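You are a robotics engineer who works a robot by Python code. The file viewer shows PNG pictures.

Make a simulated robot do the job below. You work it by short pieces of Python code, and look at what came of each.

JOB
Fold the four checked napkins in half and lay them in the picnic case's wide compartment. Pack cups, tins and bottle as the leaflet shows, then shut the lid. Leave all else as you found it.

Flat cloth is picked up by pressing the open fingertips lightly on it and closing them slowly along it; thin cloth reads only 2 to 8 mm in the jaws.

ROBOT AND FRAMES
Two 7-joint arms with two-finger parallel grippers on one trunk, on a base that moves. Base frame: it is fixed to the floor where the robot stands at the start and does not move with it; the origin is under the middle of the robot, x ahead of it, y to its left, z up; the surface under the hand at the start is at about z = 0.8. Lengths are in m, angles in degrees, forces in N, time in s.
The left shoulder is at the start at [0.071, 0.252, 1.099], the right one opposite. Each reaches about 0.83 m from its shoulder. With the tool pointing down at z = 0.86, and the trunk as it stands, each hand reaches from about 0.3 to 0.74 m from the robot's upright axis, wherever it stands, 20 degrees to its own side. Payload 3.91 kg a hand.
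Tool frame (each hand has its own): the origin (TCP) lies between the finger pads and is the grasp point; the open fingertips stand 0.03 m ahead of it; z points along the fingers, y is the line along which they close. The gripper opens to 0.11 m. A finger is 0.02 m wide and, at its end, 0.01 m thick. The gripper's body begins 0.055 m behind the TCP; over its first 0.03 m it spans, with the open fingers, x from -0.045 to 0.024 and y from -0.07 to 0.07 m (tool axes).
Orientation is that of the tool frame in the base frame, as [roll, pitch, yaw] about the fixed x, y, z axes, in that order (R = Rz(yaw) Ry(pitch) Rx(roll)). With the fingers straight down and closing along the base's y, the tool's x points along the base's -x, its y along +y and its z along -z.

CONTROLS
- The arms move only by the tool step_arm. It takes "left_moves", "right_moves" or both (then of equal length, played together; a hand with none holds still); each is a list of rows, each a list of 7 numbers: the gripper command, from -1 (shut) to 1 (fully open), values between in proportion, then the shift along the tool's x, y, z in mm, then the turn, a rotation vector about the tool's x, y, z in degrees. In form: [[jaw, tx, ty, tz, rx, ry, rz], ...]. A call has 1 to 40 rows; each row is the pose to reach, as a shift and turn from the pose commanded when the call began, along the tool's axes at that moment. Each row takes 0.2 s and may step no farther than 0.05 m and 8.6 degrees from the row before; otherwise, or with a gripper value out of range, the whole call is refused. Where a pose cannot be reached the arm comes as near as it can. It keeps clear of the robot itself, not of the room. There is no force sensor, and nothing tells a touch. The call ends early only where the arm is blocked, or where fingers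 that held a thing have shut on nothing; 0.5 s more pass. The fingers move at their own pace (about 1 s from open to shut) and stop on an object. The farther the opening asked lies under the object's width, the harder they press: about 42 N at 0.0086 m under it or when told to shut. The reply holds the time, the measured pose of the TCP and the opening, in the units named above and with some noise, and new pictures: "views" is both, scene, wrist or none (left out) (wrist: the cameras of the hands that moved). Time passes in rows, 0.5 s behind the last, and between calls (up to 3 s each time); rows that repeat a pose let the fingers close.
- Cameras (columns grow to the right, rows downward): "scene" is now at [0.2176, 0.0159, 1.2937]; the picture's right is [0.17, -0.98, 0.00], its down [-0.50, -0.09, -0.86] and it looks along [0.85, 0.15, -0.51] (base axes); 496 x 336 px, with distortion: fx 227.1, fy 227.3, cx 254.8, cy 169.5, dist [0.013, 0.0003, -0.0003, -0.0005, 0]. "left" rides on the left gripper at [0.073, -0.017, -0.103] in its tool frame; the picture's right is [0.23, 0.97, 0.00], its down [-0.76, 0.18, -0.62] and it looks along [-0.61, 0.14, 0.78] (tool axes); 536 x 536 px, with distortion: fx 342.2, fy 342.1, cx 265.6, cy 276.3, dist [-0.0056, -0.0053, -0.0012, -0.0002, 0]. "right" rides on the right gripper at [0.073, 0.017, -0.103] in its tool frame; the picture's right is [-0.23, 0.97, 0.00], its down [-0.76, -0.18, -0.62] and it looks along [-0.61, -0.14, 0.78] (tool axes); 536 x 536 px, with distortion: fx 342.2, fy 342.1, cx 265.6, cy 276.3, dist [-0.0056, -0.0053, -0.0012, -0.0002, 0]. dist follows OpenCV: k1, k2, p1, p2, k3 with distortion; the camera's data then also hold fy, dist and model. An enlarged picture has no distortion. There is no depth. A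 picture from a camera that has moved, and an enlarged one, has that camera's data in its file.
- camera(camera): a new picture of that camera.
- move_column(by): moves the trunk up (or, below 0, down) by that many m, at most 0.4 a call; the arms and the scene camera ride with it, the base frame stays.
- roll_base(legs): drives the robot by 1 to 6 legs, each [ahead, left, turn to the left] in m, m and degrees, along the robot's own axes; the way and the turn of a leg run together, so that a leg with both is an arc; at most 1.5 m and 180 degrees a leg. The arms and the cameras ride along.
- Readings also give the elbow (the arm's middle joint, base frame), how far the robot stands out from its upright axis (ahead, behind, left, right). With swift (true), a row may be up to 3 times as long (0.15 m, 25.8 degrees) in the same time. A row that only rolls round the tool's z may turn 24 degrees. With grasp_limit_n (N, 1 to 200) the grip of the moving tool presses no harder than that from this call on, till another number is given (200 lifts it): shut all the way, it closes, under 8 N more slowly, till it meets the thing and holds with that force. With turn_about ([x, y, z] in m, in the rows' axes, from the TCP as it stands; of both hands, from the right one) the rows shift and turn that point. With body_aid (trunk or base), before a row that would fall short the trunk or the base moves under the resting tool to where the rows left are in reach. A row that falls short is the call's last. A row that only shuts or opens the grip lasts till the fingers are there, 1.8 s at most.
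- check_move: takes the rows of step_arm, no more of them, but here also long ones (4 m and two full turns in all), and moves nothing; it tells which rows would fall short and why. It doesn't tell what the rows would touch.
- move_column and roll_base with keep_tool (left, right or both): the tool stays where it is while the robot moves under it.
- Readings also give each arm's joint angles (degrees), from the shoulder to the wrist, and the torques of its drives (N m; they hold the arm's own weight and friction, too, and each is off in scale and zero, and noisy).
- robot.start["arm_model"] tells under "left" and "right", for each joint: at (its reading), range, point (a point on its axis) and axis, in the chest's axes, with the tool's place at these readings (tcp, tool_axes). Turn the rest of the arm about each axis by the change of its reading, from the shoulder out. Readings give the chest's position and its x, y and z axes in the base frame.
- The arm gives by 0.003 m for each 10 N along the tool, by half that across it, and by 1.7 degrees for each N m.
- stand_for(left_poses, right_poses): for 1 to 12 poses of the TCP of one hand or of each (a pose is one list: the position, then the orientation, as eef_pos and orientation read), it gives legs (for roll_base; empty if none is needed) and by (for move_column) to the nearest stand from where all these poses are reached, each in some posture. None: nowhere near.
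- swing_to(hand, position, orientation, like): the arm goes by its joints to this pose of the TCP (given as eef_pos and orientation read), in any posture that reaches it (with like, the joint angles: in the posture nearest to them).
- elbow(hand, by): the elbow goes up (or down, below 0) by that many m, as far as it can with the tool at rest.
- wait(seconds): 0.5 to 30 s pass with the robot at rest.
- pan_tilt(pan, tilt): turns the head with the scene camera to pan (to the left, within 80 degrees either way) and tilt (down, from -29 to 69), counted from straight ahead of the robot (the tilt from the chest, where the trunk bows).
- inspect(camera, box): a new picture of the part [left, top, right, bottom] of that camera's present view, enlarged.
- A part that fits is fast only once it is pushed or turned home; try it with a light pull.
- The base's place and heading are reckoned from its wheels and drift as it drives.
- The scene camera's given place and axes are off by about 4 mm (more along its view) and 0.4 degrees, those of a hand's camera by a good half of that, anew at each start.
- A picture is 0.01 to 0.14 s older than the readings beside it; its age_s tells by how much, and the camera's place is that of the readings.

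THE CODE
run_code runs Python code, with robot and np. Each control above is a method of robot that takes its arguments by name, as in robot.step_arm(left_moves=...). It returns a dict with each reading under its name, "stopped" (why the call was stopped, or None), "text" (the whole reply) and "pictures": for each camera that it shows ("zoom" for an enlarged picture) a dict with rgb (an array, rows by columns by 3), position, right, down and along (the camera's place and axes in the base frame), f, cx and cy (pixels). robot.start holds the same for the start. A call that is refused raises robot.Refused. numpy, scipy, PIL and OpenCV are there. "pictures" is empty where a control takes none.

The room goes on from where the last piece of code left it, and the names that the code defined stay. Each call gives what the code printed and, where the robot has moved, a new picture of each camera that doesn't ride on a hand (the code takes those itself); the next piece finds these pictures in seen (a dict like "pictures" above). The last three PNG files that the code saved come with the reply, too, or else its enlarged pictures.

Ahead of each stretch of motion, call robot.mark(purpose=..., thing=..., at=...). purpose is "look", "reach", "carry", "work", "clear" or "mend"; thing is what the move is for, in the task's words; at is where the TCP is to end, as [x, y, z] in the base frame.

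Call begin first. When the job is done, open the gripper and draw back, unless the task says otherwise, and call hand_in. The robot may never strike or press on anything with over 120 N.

Request:
begin()

```text
The code runs in /workdir/runs/start0.
t: 0.0
left_eef_pos: [0.3261, 0.1708, 1.2129]
left_orientation: [-179.9, 0.1, -179.5]
left_width: 0.1098
left_joint angles: [161.9, 41.4, -80.3, 112.9, 135.9, -108.7, 82.9]
left_joint torques: [7.81, -1.37, 6.96, -4.48, 0.02, -0.02, 0.09]
left_elbow: [0.2678, 0.4499, 1.2841]
right_eef_pos: [0.4081, -0.144, 1.2405]
right_orientation: [-179.7, -0.4, 180.0]
right_width: 0.1098
right_joint angles: [164.4, 31.2, -90.4, 92.6, -48.9, 109.7, -111.3]
right_joint torques: [12.21, -2.05, 4.94, -3.27, -0.06, 0.08, 0.09]
right_elbow: [0.2849, -0.3989, 1.31]
trunk travel left (down, up): [-0.364, 0.151]
robot x, y, heading: [0.0007, -0.002, 0.2]
stands out: [0.46, 0.3, 0.51, 0.46]
chest position: [0.0537, -0.0, 1.1093]
chest axes: [[0.8677, 0.0, -0.4971], [0.0, 1.0, 0.0], [0.4971, 0.0, 0.8677]]
head pan, tilt: [10.1, 30.6]
at 0 s; pictures: scene
```

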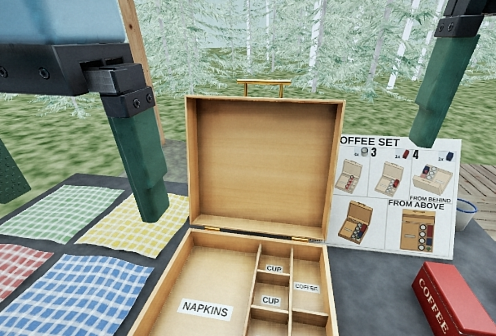

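```python
from PIL import Image
import cv2, json
print(robot.start.keys())
for k,v in robot.start.items():
    if k not in('pictures','text'): print(k, v)
def save(p,name,scale=1):
    im=Image.fromarray(p['rgb'])
    if scale!=1: im=im.resize((int(im.width*scale),int(im.height*scale)),Image.LANCZOS)
    im.save(name)
r=robot.camera(camera='left'); print(r['text']); pl=r['pictures']['left']; save(pl,'l.png')
r=robot.camera(camera='right'); pr=r['pictures']['right']; save(pr,'r.png')
r=robot.inspect(camera='scene',box=[320,125,480,265]); print(r['text']); save(r['pictures']['zoom'],'z.png')
print({k:v for k,v in pl.items() if k!='rgb'})
```

```text
dict_keys(['stopped', 'text', 't', 'left_eef_pos', 'left_orientation', 'left_width', 'left_joint angles', 'left_joint torques', 'left_elbow', 'right_eef_pos', 'right_orientation', 'right_width', 'right_joint angles', 'right_joint torques', 'right_elbow', 'trunk travel left (down, up)', 'robot x, y, heading', 'stands out', 'chest position', 'chest axes', 'head pan, tilt', 'pictures', 'arm_model'])
stopped None
t 0.0
left_eef_pos [0.3261, 0.1708, 1.2129]
left_orientation [-179.9, 0.1, -179.5]
left_width 0.1098
left_joint angles [161.9, 41.4, -80.3, 112.9, 135.9, -108.7, 82.9]
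left_joint torques [7.81, -1.37, 6.96, -4.48, 0.02, -0.02, 0.09]
left_elbow [0.2678, 0.4499, 1.2841]
right_eef_pos [0.4081, -0.144, 1.2405]
right_orientation [-179.7, -0.4, 180.0]
right_width 0.1098
right_joint angles [164.4, 31.2, -90.4, 92.6, -48.9, 109.7, -111.3]
right_joint torques [12.21, -2.05, 4.94, -3.27, -0.06, 0.08, 0.09]
right_elbow [0.2849, -0.3989, 1.31]
trunk travel left (down, up) [-0.364, 0.151]
robot x, y, heading [0.0007, -0.002, 0.2]
stands out [0.46, 0.3, 0.51, 0.46]
chest position [0.0537, -0.0, 1.1093]
chest axes [[0.8677, 0.0, -0.4971], [0.0, 1.0, 0.0], [0.4971, 0.0, 0.8677]]
head pan, tilt [10.1, 30.6]
arm_model {'left': {'at': [161.87, 41.38, -80.29, 112.9, 135.91, -108.67, 82.92], 'range': [[-66.0, 170.0], [-23.0, 147.0], [-147.0, 147.0], [2.0, 144.0], [-164.0, 164.0], [-115.0, 115.0], [-172.0, 172.0]], 'point': [[0.02, 0.182, 0.0], [0.02, 0.252, 0.0], [0.0433, 0.318, 0.0712], [0.099, 0.4498, 0.2575], [0.1008, 0.3672, 0.3186], [0.09, 0.1711, 0.3898], [0.1175, 0.171, 0.3422]], 'axis': [[0.0, -1.0, 0.0], [-0.9504, 0.0, 0.3111], [-0.2335, -0.661, -0.7131], [0.9714, -0.1265, -0.2008], [0.0517, 0.9386, -0.3412], [-0.8588, -0.1325, -0.4948], [-0.4994, 0.0015, 0.8664]], 'slides': [False, False, False, False, False, False, False], 'tcp': [0.1849, 0.1708, 0.2252], 'tool_axes': [[-0.8664, -0.0093, -0.4993], [-0.0073, 1.0, -0.0059], [0.4994, -0.0015, -0.8664]]}, 'right': {'at': [164.44, 31.16, -90.37, 92.64, -48.89, 109.71, -111.34], 'range': [[-66.0, 170.0], [-23.0, 147.0], [-147.0, 147.0], [2.0, 144.0], [-164.0, 164.0], [-115.0, 115.0], [-172.0, 172.0]], 'point': [[0.02, -0.182, 0.0], [0.02, -0.252, 0.0], [0.0429, -0.3037, 0.0823], [0.1007, -0.3985, 0.2893], [0.121, -0.3265, 0.3597], [0.1491, -0.1429, 0.4554], [0.1761, -0.1432, 0.4075]], 'axis': [[0.0, -1.0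, 0.0], [0.9634, 0.0, -0.2682], [0.2295, -0.5174, 0.8244], [-0.9624, 0.0055, 0.2714], [0.1343, 0.8786, 0.4582], [-0.8106, 0.3634, -0.4592], [0.4913, -0.0047, -0.871]], 'slides': [False, False, False, False, False, False, False], 'tcp': [0.2424, -0.1438, 0.2899], 'tool_axes': [[-0.871, -0.0006, -0.4913], [0.0018, 1.0, -0.0044], [0.4913, -0.0047, -0.871]]}}
taken
2.37 times; it has an f, cx and cy of its own
{'position': array([0.2526, 0.1519, 1.3163]), 'right': array([-0.2352,  0.9719, -0.0021]), 'down': array([0.7582, 0.1848, 0.6252]), 'along': array([ 0.6081,  0.1456, -0.7804]), 'f': 342.2, 'cx': 265.6, 'cy': 276.3, 'fy': 342.1, 'dist': array([-0.0056, -0.0053, -0.0012, -0.0002,  0.    ]), 'model': 'radial', 'age_s': 0.043}
at 0 s; pictures: l.png, r.png, z.png
```

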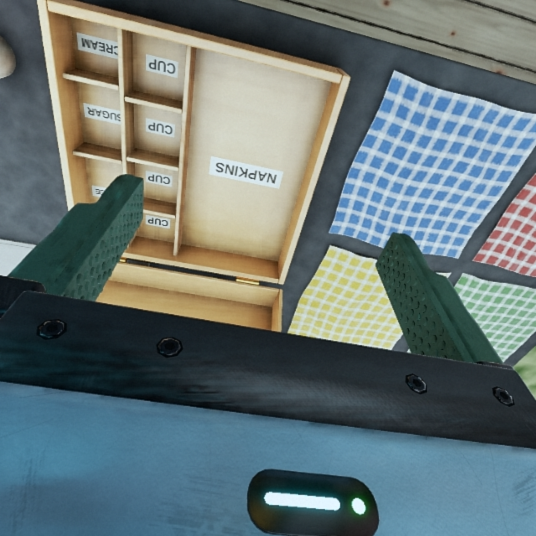

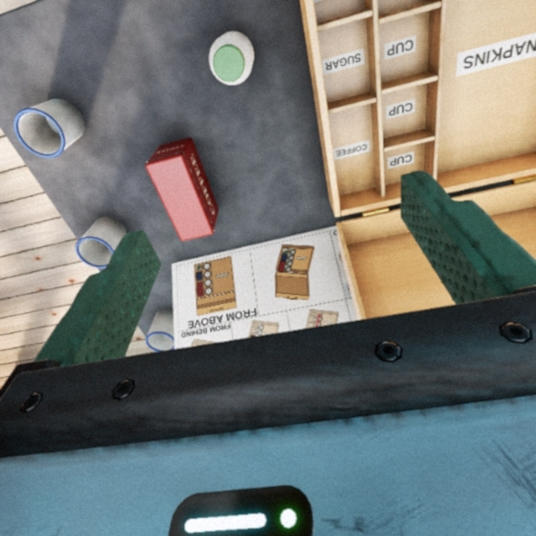

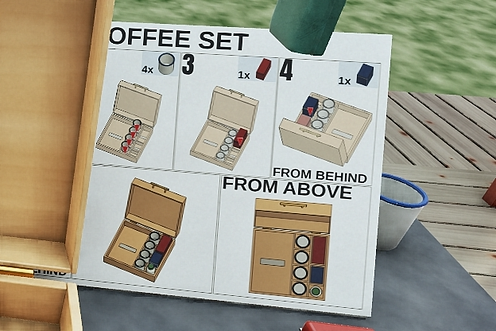

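```python
r=robot.inspect(camera='scene',box=[325,130,405,200]); save(r['pictures']['zoom'],'z1.png',2)
r=robot.inspect(camera='scene',box=[385,135,465,205]); save(r['pictures']['zoom'],'z2.png',2)
r=robot.inspect(camera='scene',box=[325,190,455,260]); save(r['pictures']['zoom'],'z3.png',2)
```

```text
at 0 s; pictures: z1.png, z2.png, z3.png
```

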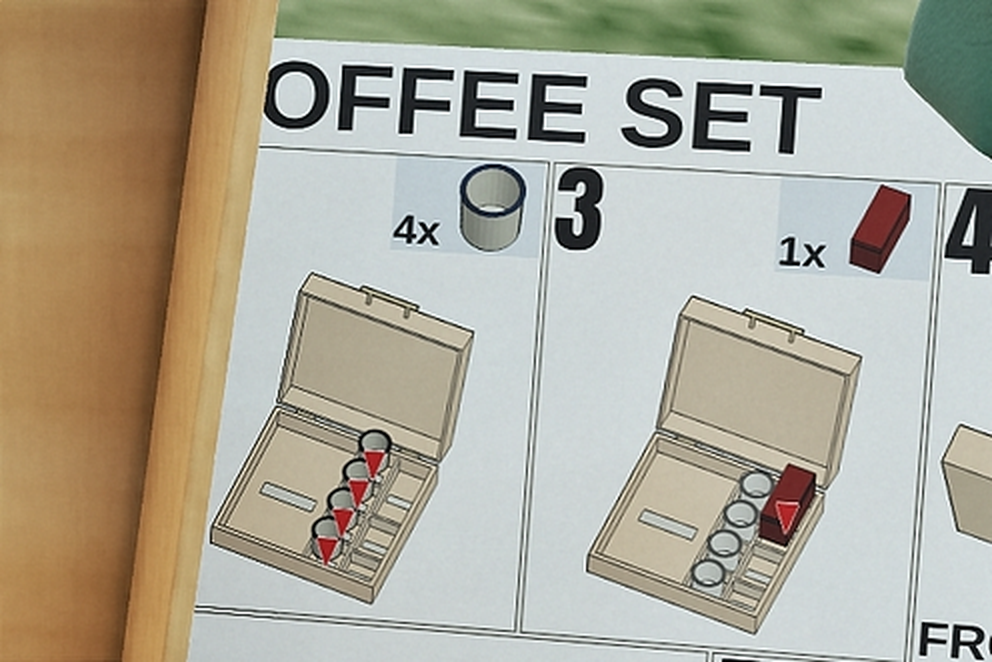

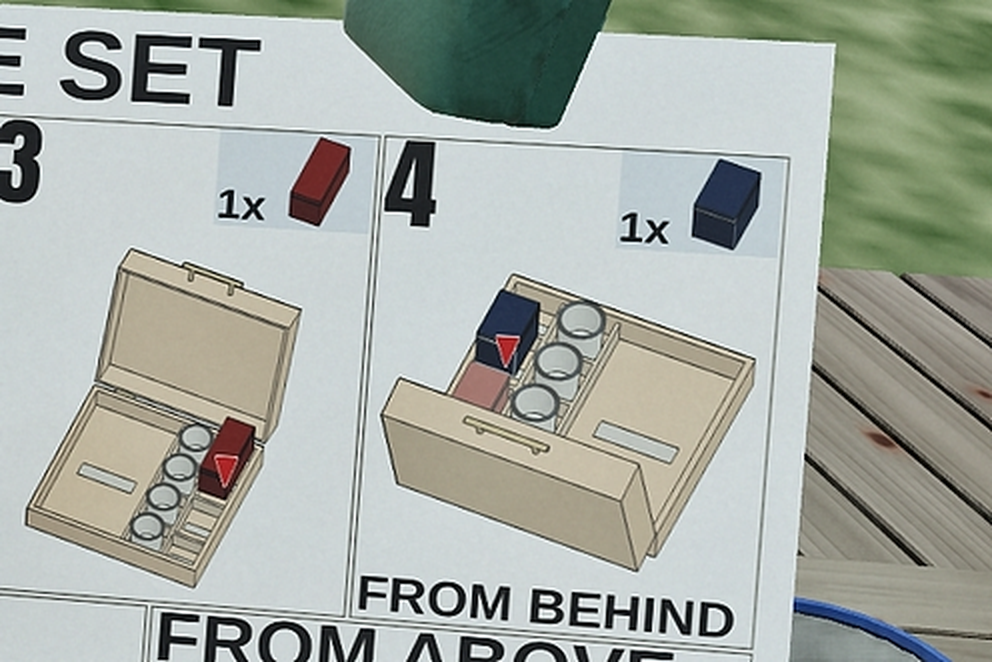

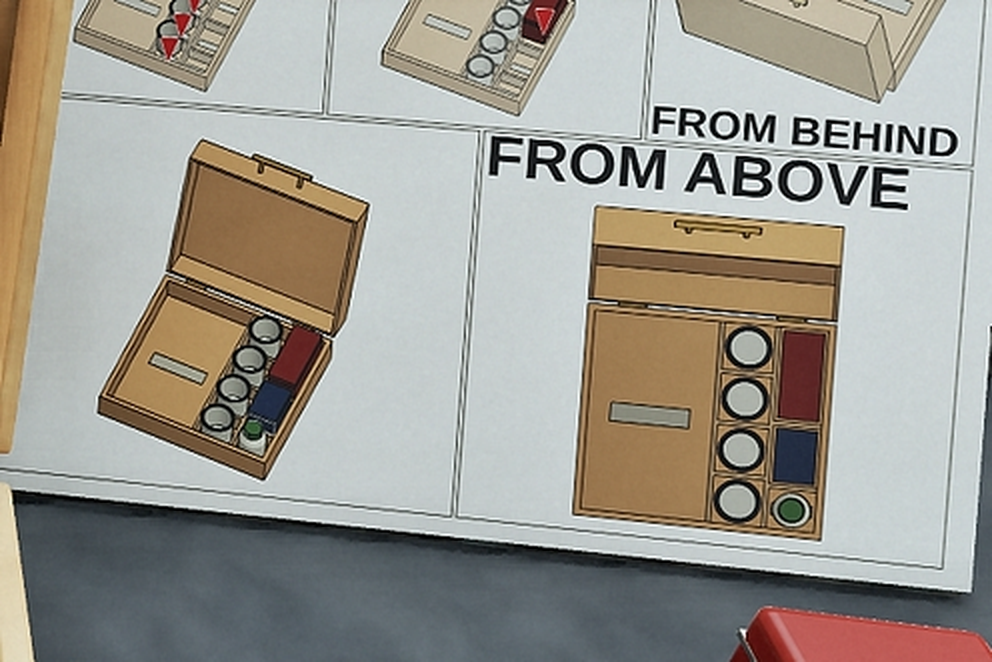

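```python
robot.mark(purpose='look',thing='cups, tins and bottle',at=robot.start['right_eef_pos'])
r=robot.pan_tilt(pan=-30,tilt=52); print(r['text']); pR=r['pictures']['scene']; save(pR,'s1.png',2)
print({k:v for k,v in pR.items() if k!='rgb'})
```

```text
t: 3.0
left_eef_pos: [0.3261, 0.1708, 1.2129]
left_orientation: [-179.9, 0.1, -179.5]
left_width: 0.1098
left_joint angles: [161.9, 41.4, -80.3, 112.9, 135.9, -108.7, 82.9]
left_joint torques: [7.81, -1.36, 6.96, -4.46, 0.04, -0.02, 0.09]
left_elbow: [0.2678, 0.4499, 1.2841]
right_eef_pos: [0.4081, -0.144, 1.2405]
right_orientation: [-179.7, -0.4, 180.0]
right_width: 0.1098
right_joint angles: [164.4, 31.2, -90.4, 92.6, -48.9, 109.7, -111.3]
right_joint torques: [12.52, -2.16, 5.1, -2.7, -0.1, 0.06, 0.12]
right_elbow: [0.2849, -0.3989, 1.31]
trunk travel left (down, up): [-0.364, 0.151]
robot x, y, heading: [0.0007, -0.002, 0.2]
stands out: [0.46, 0.3, 0.51, 0.46]
chest position: [0.0537, -0.0, 1.1093]
chest axes: [[0.8677, 0.0, -0.4971], [0.0, 1.0, 0.0], [0.4971, 0.0, 0.8677]]
head pan, tilt: [-30.0, 51.9]
{'position': array([ 0.1936, -0.038 ,  1.2623]), 'right': array([-0.4998, -0.8661,  0.    ]), 'down': array([-0.6812,  0.3931, -0.6176]), 'along': array([ 0.5349, -0.3087, -0.7865]), 'f': 227.1, 'cx': 254.8, 'cy': 169.5, 'fy': 227.3, 'dist': array([ 0.013 ,  0.0003, -0.0003, -0.0005,  0.    ]), 'model': 'radial', 'age_s': 0.05}
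at 3 s; pictures: scene, s1.png
```

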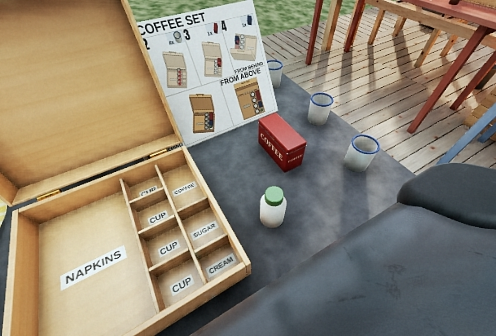

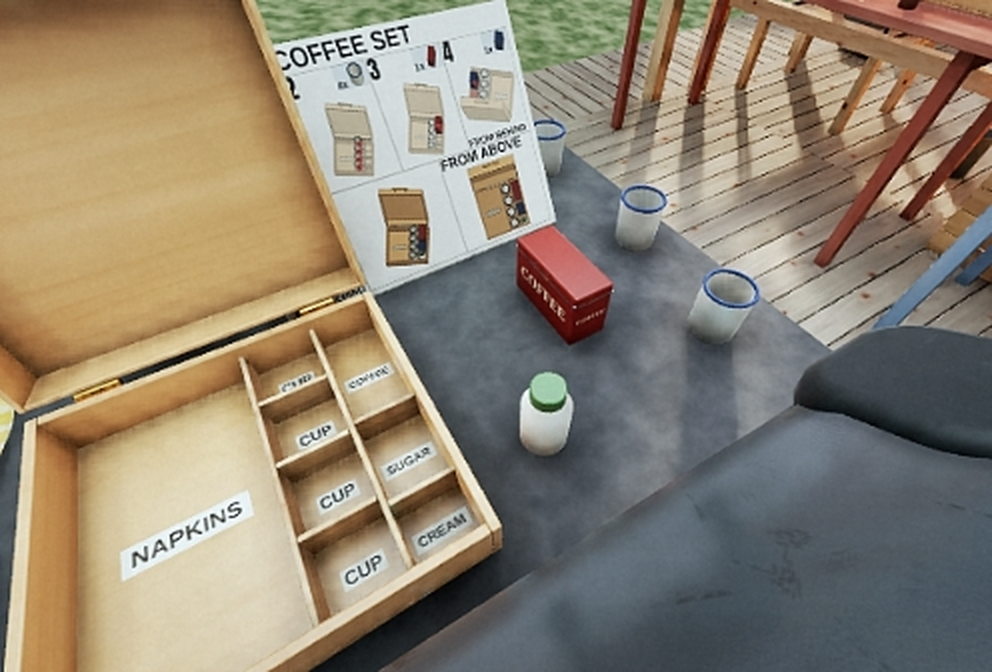

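```python
from scipy.spatial.transform import Rotation as Rot
np.set_printoptions(precision=4,suppress=True,linewidth=150)
def ray(p,u,v):
    fx=p['f']; fy=p.get('fy',fx)
    K=np.array([[fx,0,p['cx']],[0,fy,p['cy']],[0,0,1.]])
    d=p.get('dist',None)
    if d is not None and np.any(d):
        x,y=cv2.undistortPoints(np.array([[[u,v]]],float),K,np.array(d,float)).ravel()
    else: x,y=(u-p['cx'])/fx,(v-p['cy'])/fy
    w=x*np.array(p['right'])+y*np.array(p['down'])+np.array(p['along'])
    return np.array(p['position'],float),w/np.linalg.norm(w)
def onz(p,u,v,z):
    o,w=ray(p,u,v); return o+w*(z-o[2])/w[2]
def proj(p,P):
    P=np.atleast_2d(np.array(P,float))-np.array(p['position'])
    c=np.stack([P@np.array(p['right']),P@np.array(p['down']),P@np.array(p['along'])],1)
    x,y=c[:,0]/c[:,2],c[:,1]/c[:,2]
    d=p.get('dist',None)
    if d is not None:
        r2=x*x+y*y; k=1+d[0]*r2+d[1]*r2*r2+d[4]*r2**3
        x,y=x*k+2*d[2]*x*y+d[3]*(r2+2*x*x), y*k+d[2]*(r2+2*y*y)+2*d[3]*x*y
    return np.stack([x*p['f']+p['cx'],y*p.get('fy',p['f'])+p['cy']],1)
def tri(obs):
    A=np.zeros((3,3));b=np.zeros(3);rs=[]
    for p,u,v in obs:
        o,w=ray(p,u,v);M=np.eye(3)-np.outer(w,w);A+=M;b+=M@o;rs.append((o,w))
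    X=np.linalg.solve(A,b)
    return X,[round(float(np.linalg.norm(np.cross(X-o,w))),4) for o,w in rs]
def ortho(p,x0,x1,y0,y1,z,res=0.001,name=None,grid=0.05):
    # top-down: up = +x, left = +y
    xs=np.arange(x1,x0,-res); ys=np.arange(y1,y0,-res)
    X,Y=np.meshgrid(xs,ys,indexing='ij')
    P=np.stack([X.ravel(),Y.ravel(),np.full(X.size,z)],1)
    uv=proj(p,P).astype(np.float32)
    dep=(P-p['position'])@p['along']; uv[dep<0.02]=-100
    im=cv2.remap(p['rgb'],uv[:,0].reshape(X.shape),uv[:,1].reshape(X.shape),cv2.INTER_CUBIC)
    if name:
        g=im.copy()
        if grid:
            for x in np.arange(np.ceil(x0/grid)*grid,x1,grid):
                r_=int(round((x1-x)/res)); 
                for y in np.arange(np.ceil(y0/grid)*grid,y1,grid):
                    c_=int(round((y1-y)/res)); cv2.drawMarker(g,(c_,r_),(255,0,255),cv2.MARKER_CROSS,7,1)
                cv2.putText(g,'%.2f'%x,(2,r_+4),0,0.4,(255,255,0),1)
            for y in np.arange(np.ceil(y0/grid)*grid,y1,grid):
                c_=int(round((y1-y)/res)); cv2.putText(g,'%.2f'%y,(c_-15,10),0,0.4,(255,255,0),1)
        Image.fromarray(g).save(name)
    return im
p0=robot.start['pictures']['scene']
zR=[]
for box in ([110,130,270,300],[240,40,400,200],[230,160,330,240],[130,0,290,150],[0,130,250,336]):
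    r=robot.inspect(camera='scene',box=box); zR.append(r['pictures']['zoom'])
save(zR[0],'z1.png',2);save(zR[1],'z2.png',2)
robot.mark(purpose='look',thing='napkins',at=robot.start['left_eef_pos'])
r=robot.pan_tilt(pan=38,tilt=50); pL=r['pictures']['scene']; save(pL,'s2.png',2)
```

```text
at 6 s; pictures: scene, z1.png, z2.png, s2.png
```

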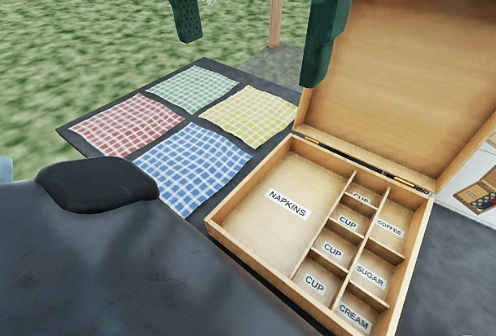

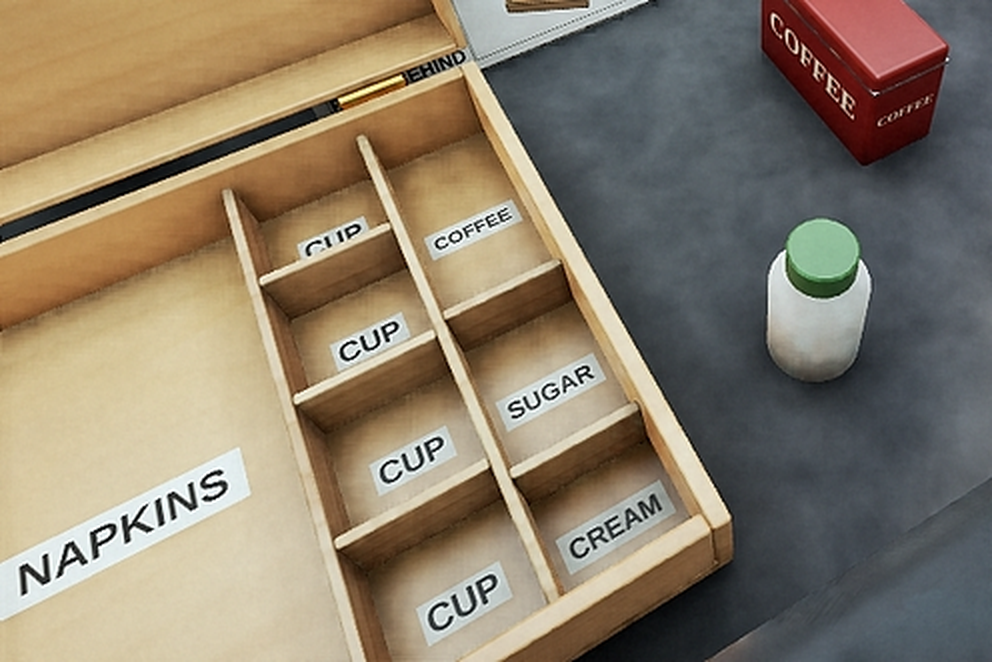

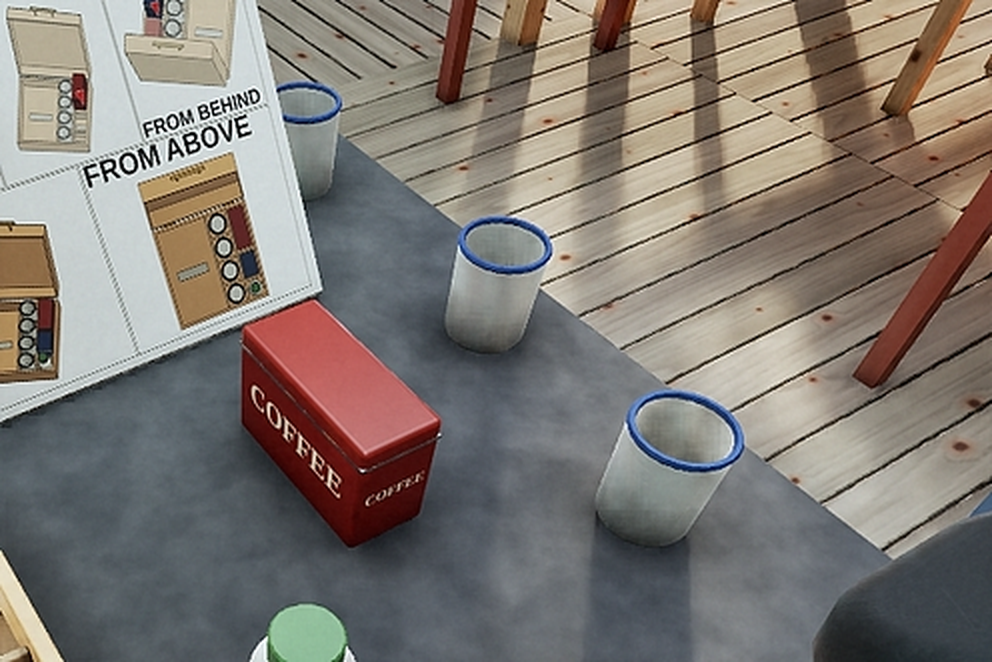

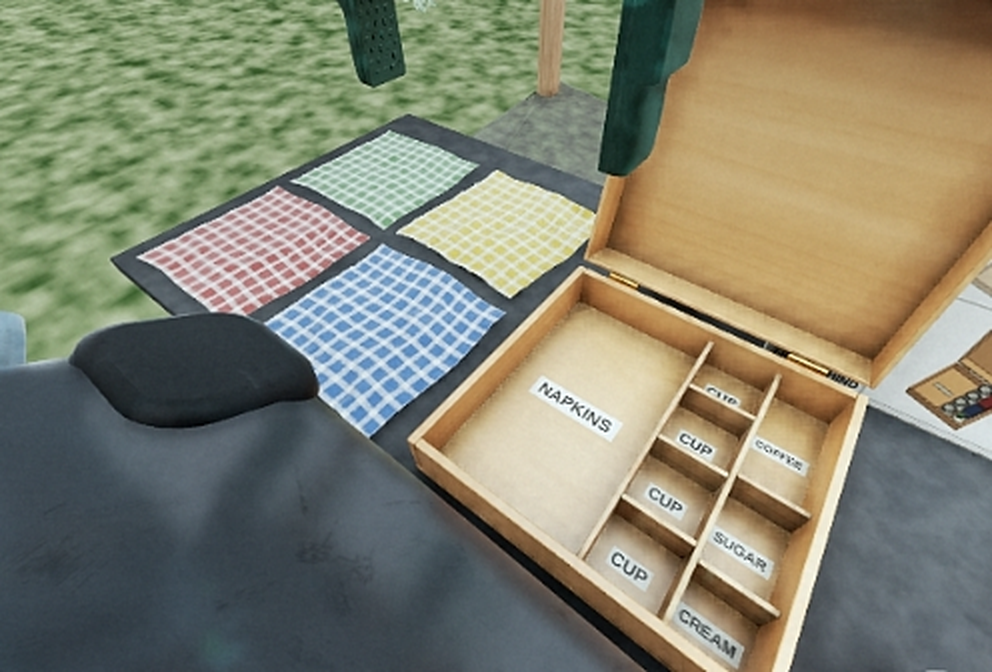

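```python
ortho(pl,0.15,0.9,-0.3,0.85,0.8,name='o1.png')
ortho(pr,0.15,1.0,-0.7,0.3,0.8,name='o2.png')
ortho(pL,0.15,0.9,-0.3,0.85,0.8,name='o3.png')
```

```text
at 6 s; pictures: o1.png, o2.png, o3.png
```

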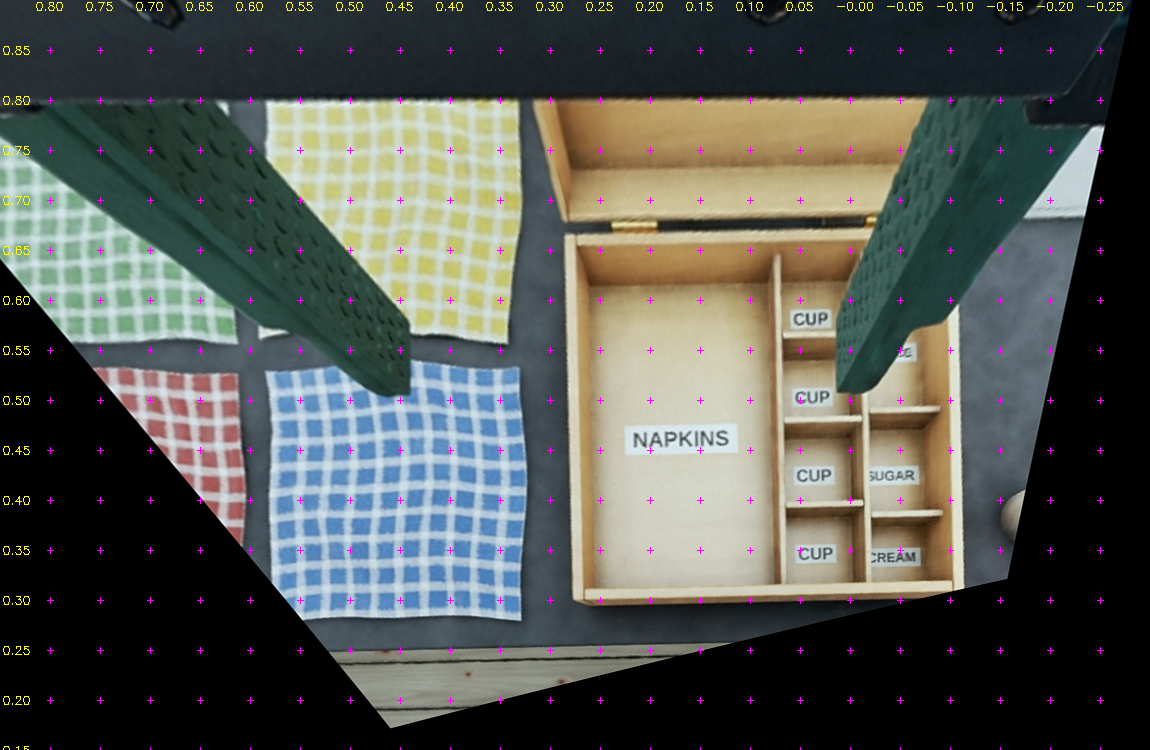

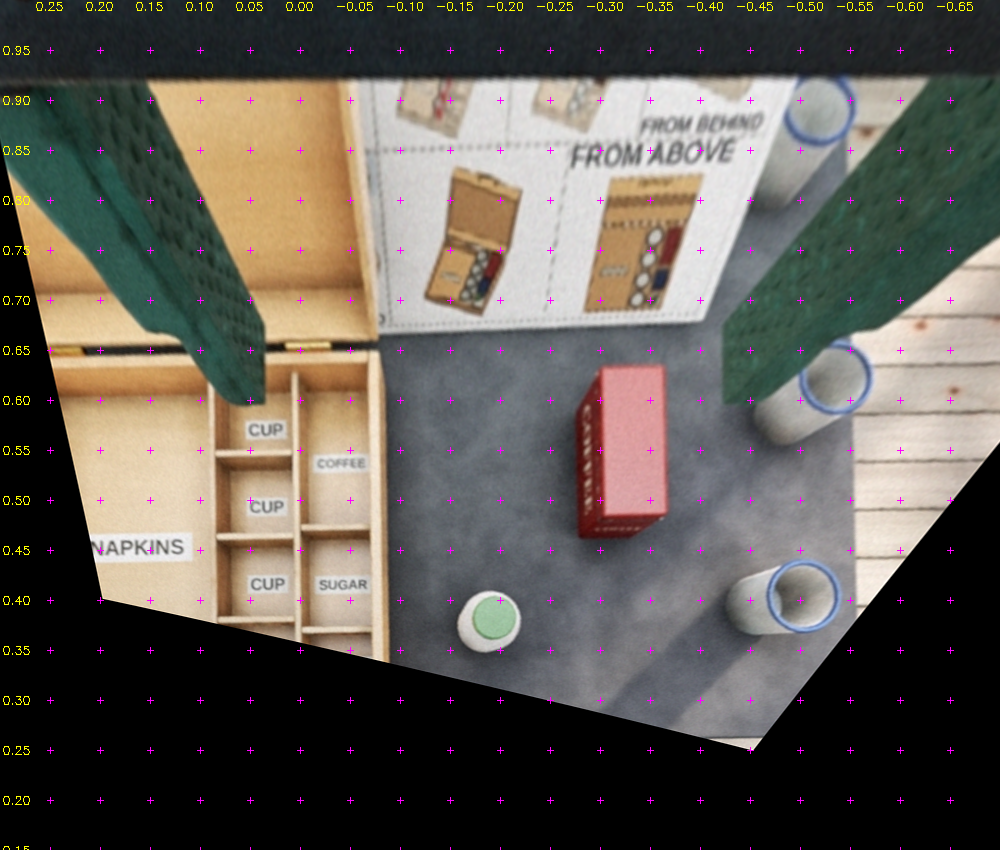

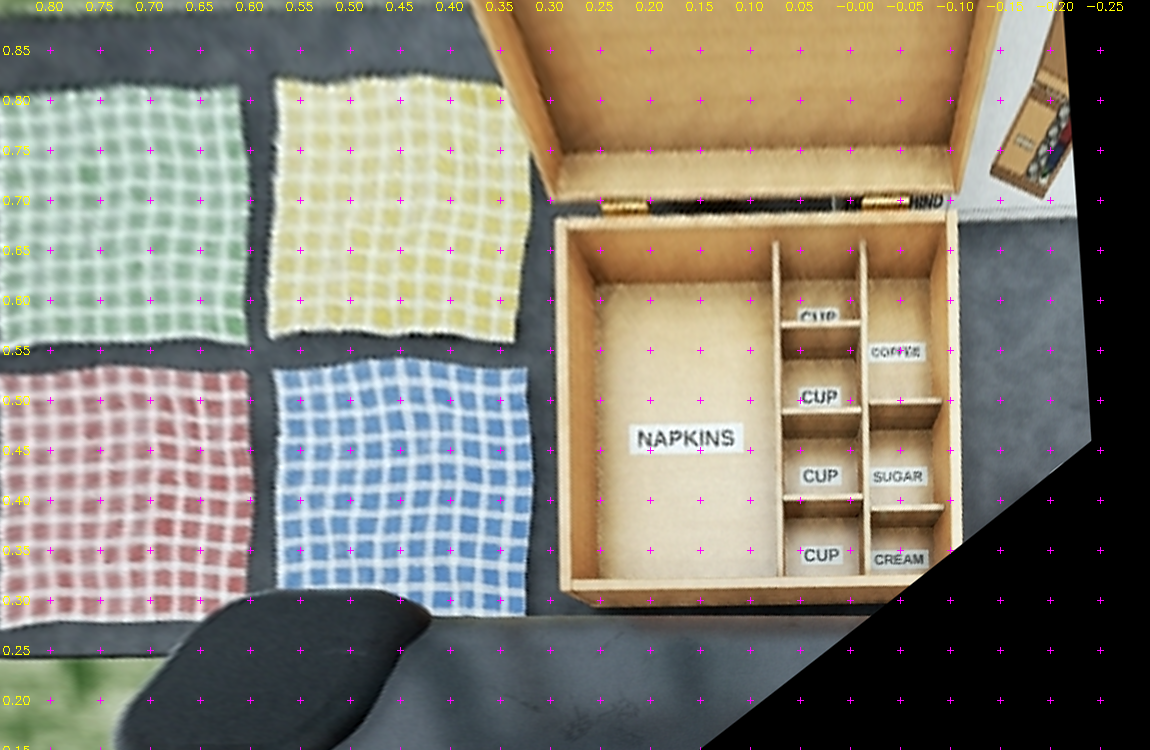

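```python
def zoom(cam,box):
    return robot.inspect(camera=cam,box=list(map(int,box)))['pictures']['zoom']
zs1=zoom('scene',[190,110,450,336]); save(zs1,'z1.png',2); print(zs1['rgb'].shape)
zl1=zoom('left',[30,0,360,330]); save(zl1,'z2.png',2); print(zl1['rgb'].shape)
zs2=zoom('scene',[50,50,310,226]); save(zs2,'z3.png',2)
zl2=zoom('left',[280,50,536,306])
print({k:v for k,v in zs1.items() if k!='rgb'})
```

```text
(331, 496, 3)
(536, 536, 3)
{'position': array([0.1891, 0.0478, 1.2648]), 'right': array([ 0.615 , -0.7885,  0.    ]), 'down': array([-0.6038, -0.4709, -0.6431]), 'along': array([ 0.5071,  0.3955, -0.7658]), 'f': 334.6, 'cx': 153.0, 'cy': 87.3, 'age_s': 0.024}
at 6 s; pictures: z1.png, z2.png, z3.png
```

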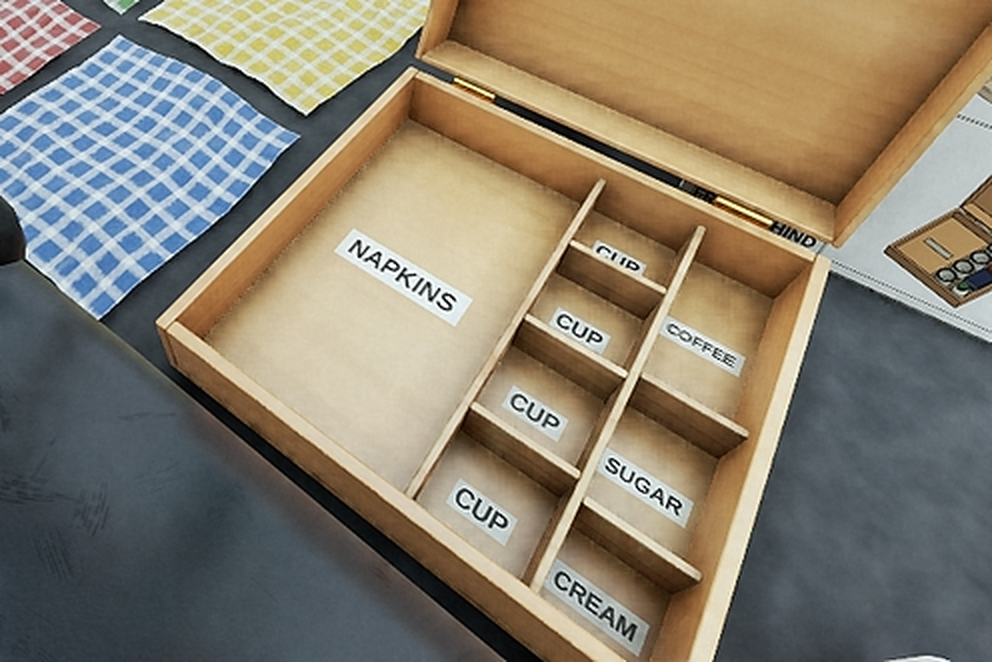

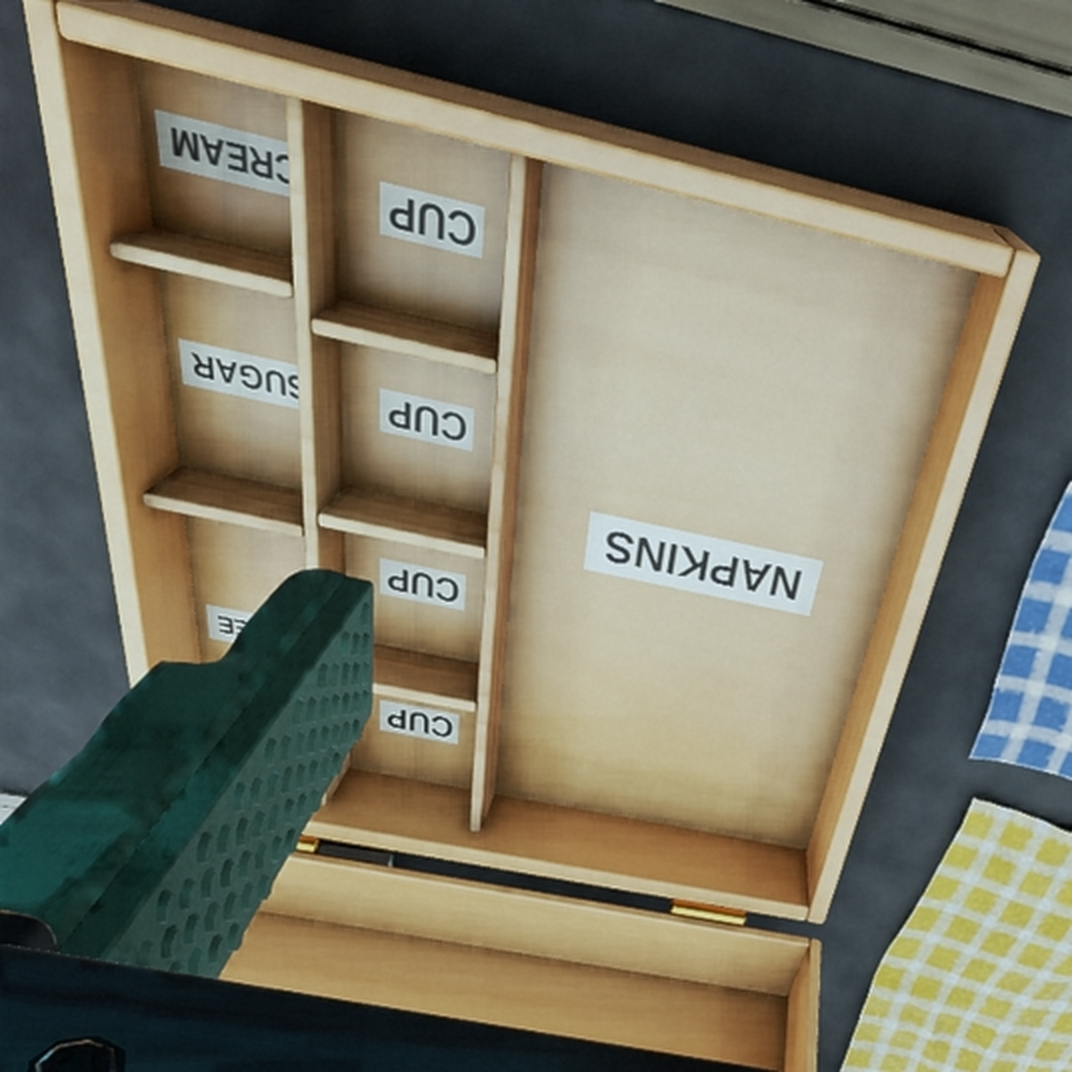

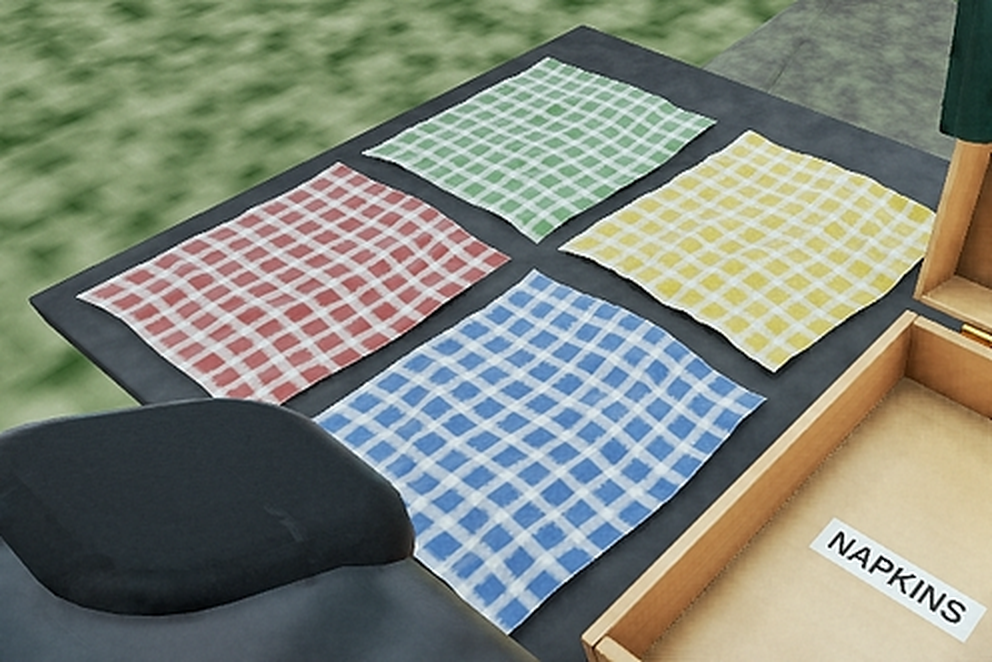

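```python
zr1=zoom('right',[290,0,536,246]); save(zr1,'z1.png',2)
zr2=zoom('right',[0,20,280,300]); save(zr2,'z2.png',2)
save(zl2,'z3.png',2)
```

```text
at 6 s; pictures: z1.png, z2.png, z3.png
```

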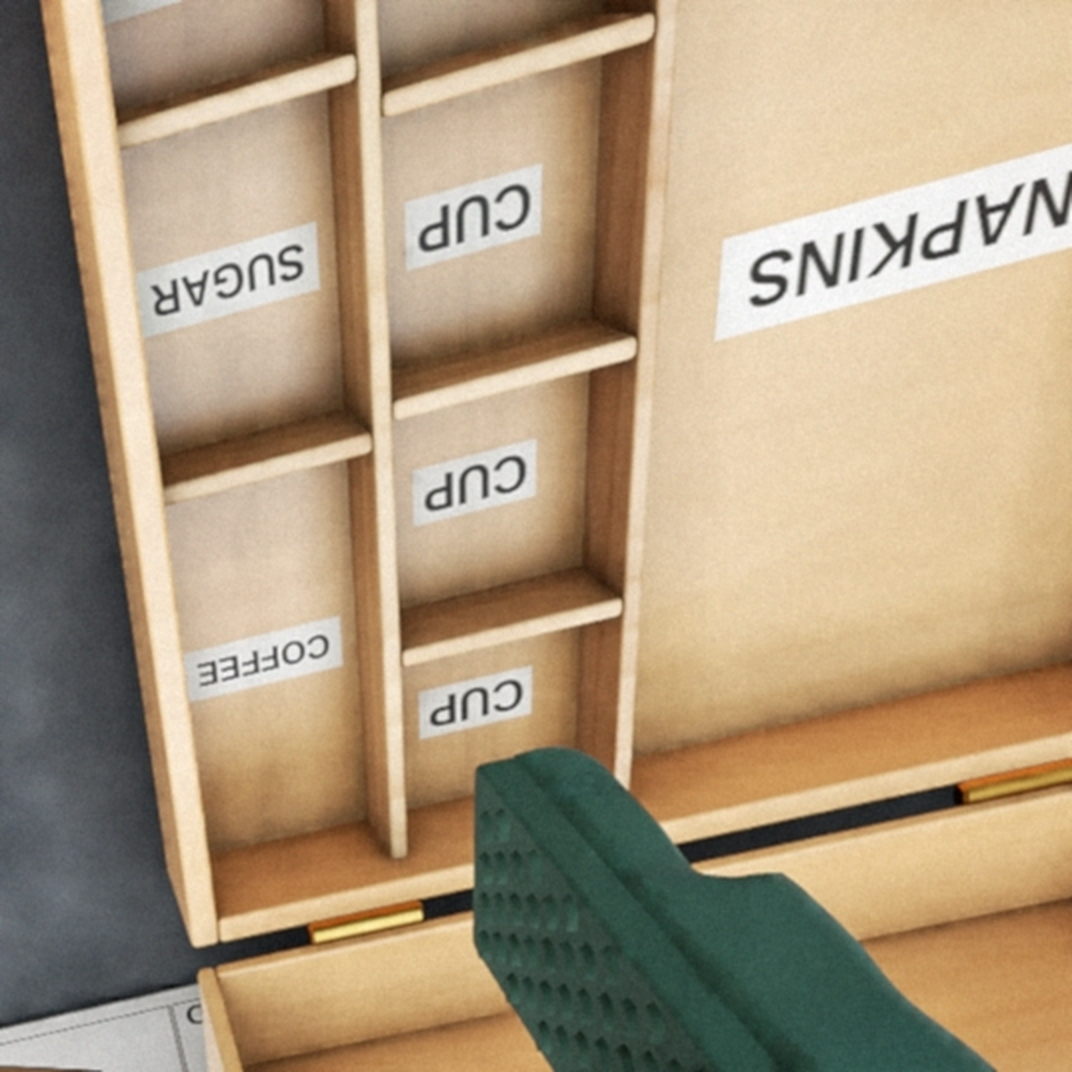

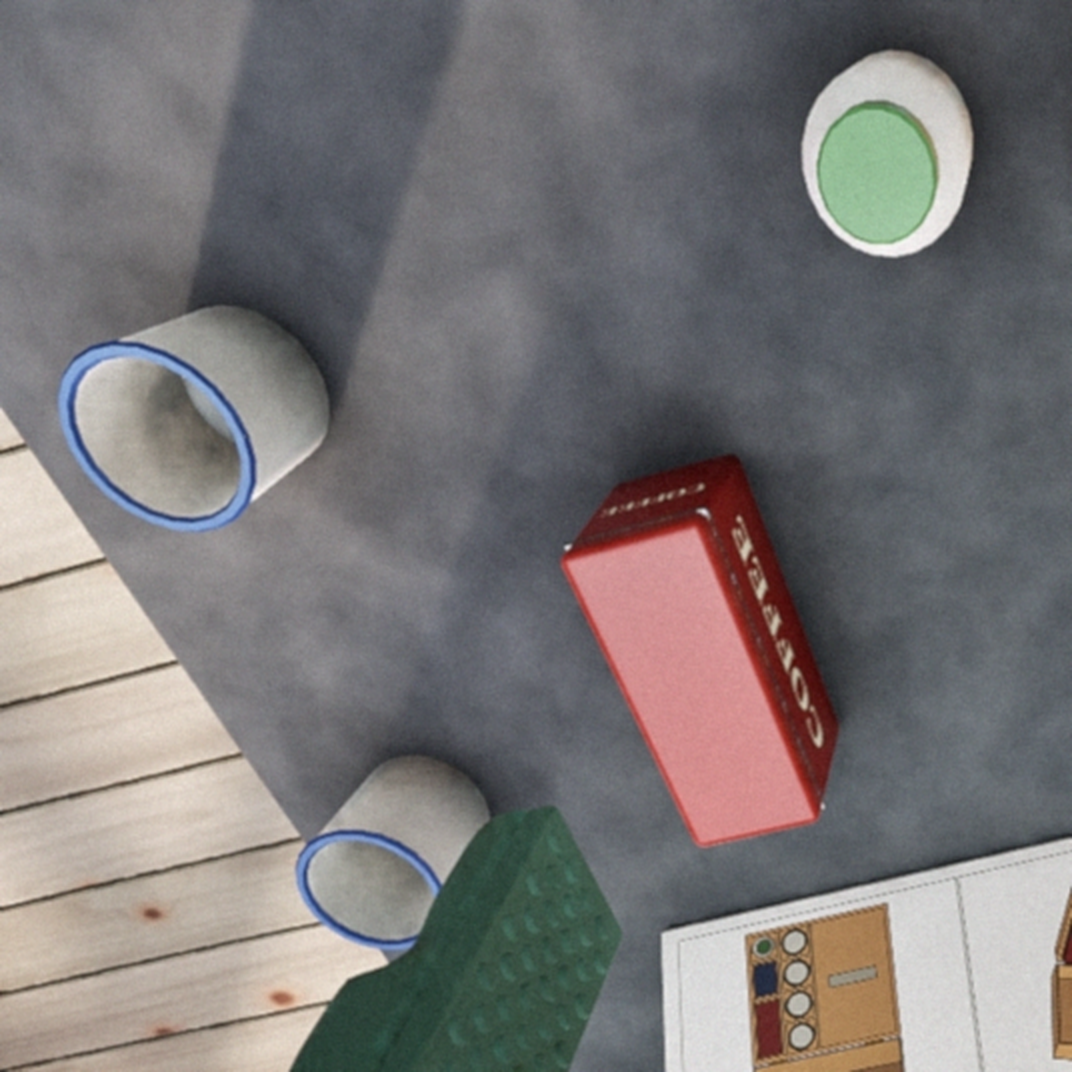

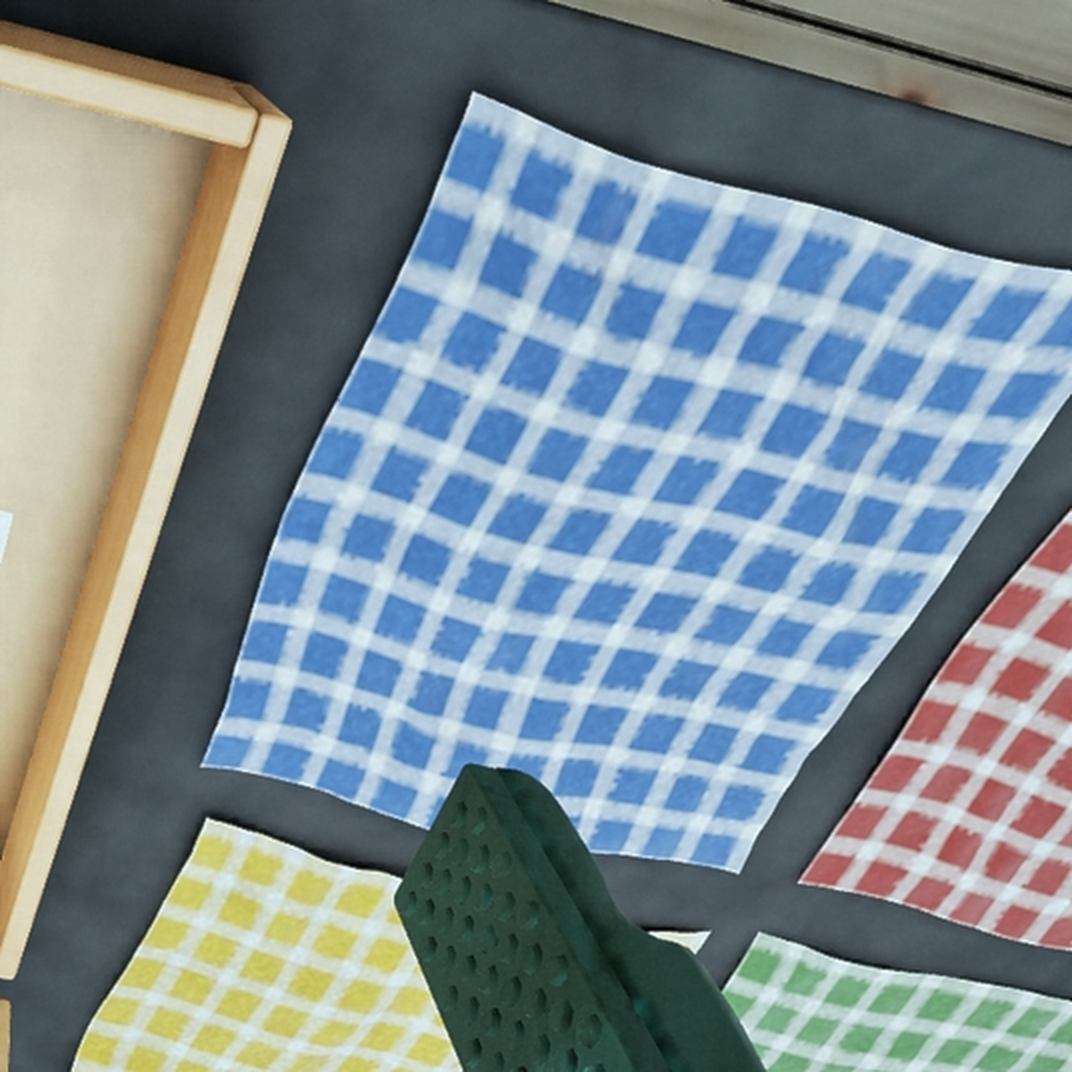

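```python
def T2(*obs):
    return tri([(p,(u+.5)/2-.5,(v+.5)/2-.5) for p,u,v in obs])
def Z2(p,u,v,z): return onz(p,(u+.5)/2-.5,(v+.5)/2-.5,z)
print('label far-right',T2((zl1,584,567),(zr1,715,340)),T2((zl1,584,567),(zr1,715,340),(zs1,472,299)))
print('label near-right',T2((zl1,591,512),(zr1,723,240)),T2((zl1,591,512),(zr1,723,240),(zs1,456,326)))
print('cup2 label near-left',T2((zl1,474,407),(zr1,543,164)))
print('cup4 label far-left',T2((zl1,458,744),(zr1,531,714)))
print('div c1/2 left top',T2((zl1,495,366),(zr1,653,26)),'div c2/3',T2((zl1,485,552),(zr1,635,348)),'div c3/4',T2((zl1,475,707),(zr1,621,607)))
print('div c1/2 right top',T2((zl1,313,325),(zr1,383,104)),'div c2/3',T2((zl1,319,519),(zr1,394,410)))
print('cream/sugar left',T2((zl1,291,289),(zr1,355,68)),'sugar/coffee left',T2((zl1,302,529),(zr1,371,443)))
print('hinge L inner',T2((zl1,672,910),(zr1,962,797)))
print('far right outer top',T2((zr1,192,946),(zs1,829,259),(zR[0],473,60)))
print('far left outer top',T2((zl1,824,922),(zs1,413,68)), 'near left',T2((zl1,1040,255),(zs1,156,321)))
print('blue fr',T2((zl2,202,766),(zs2,767,398)),'blue fl',T2((zl2,739,872),(zs2,534,268)))
for z in (0.85,0.855,0.86,0.865):
    print(z,Z2(zl1,824,922,z),Z2(zl1,1040,255,z),Z2(zr1,192,946,z),Z2(zs1,829,259,z),Z2(zR[0],473,60,z),Z2(zR[0],732,519,z))
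```

```text
label far-right (array([0.473 , 0.1123, 0.7966]), [0.0044, 0.0044]) (array([0.4724, 0.1098, 0.8022]), [0.005, 0.0051, 0.0038])
label near-right (array([0.4452, 0.1118, 0.7967]), [0.0047, 0.0047]) (array([0.4448, 0.1089, 0.8022]), [0.0056, 0.0052, 0.0043])
cup2 label near-left (array([0.4114, 0.0553, 0.7983]), [0.0039, 0.0039])
cup4 label far-left (array([0.5872, 0.059 , 0.7962]), [0.0052, 0.0052])
div c1/2 left top (array([0.3814, 0.0696, 0.8378]), [0.0038, 0.0038]) div c2/3 (array([0.4598, 0.0716, 0.8363]), [0.004, 0.004]) div c3/4 (array([0.5379, 0.073 , 0.8371]), [0.0048, 0.0048])
div c1/2 right top (array([ 0.3826, -0.0013,  0.838 ]), [0.0044, 0.0044]) div c2/3 (array([0.4606, 0.0002, 0.8381]), [0.0047, 0.0047])
cream/sugar left (array([ 0.3722, -0.0089,  0.8387]), [0.0037, 0.0037]) sugar/coffee left (array([ 0.4679, -0.0071,  0.8374]), [0.004, 0.004])
hinge L inner (array([0.6263, 0.188 , 0.8535]), [0.0058, 0.0058])
far right outer top (array([ 0.61  , -0.083 ,  0.8703]), [0.002, 0.003, 0.0014])
far left outer top (array([0.645 , 0.2764, 0.8299]), [0.0043, 0.0043]) near left (array([0.2975, 0.2655, 0.8466]), [0.0013, 0.0013])
blue fr (array([0.5527, 0.3421, 0.7691]), [0.0029, 0.0029]) blue fl (array([0.5422, 0.6007, 0.7797]), [0.0032, 0.0032])
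0.85 [0.6249 0.2736 0.85  ] [0.296  0.2654 0.85  ] [ 0.6201 -0.0827  0.85  ] [ 0.6358 -0.089   0.85  ] [ 0.6295 -0.0851  0.85  ] [ 0.298  -0.0903  0.85  ]
0.855 [0.6209 0.2723 0.855 ] [0.2956 0.2642 0.855 ] [ 0.6172 -0.0831  0.855 ] [ 0.6304 -0.0874  0.855 ] [ 0.6242 -0.0846  0.855 ] [ 0.2967 -0.0896  0.855 ]
0.86 [0.6169 0.271  0.86  ] [0.2951 0.263  0.86  ] [ 0.6144 -0.0836  0.86  ] [ 0.6251 -0.0857  0.86  ] [ 0.6189 -0.084   0.86  ] [ 0.2955 -0.089   0.86  ]
0.865 [0.6129 0.2697 0.865 ] [0.2946 0.2618 0.865 ] [ 0.6115 -0.084   0.865 ] [ 0.6197 -0.0841  0.865 ] [ 0.6136 -0.0834  0.865 ] [ 0.2942 -0.0884  0.865 ]
at 6 s; pictures: none, as the robot has not moved
```

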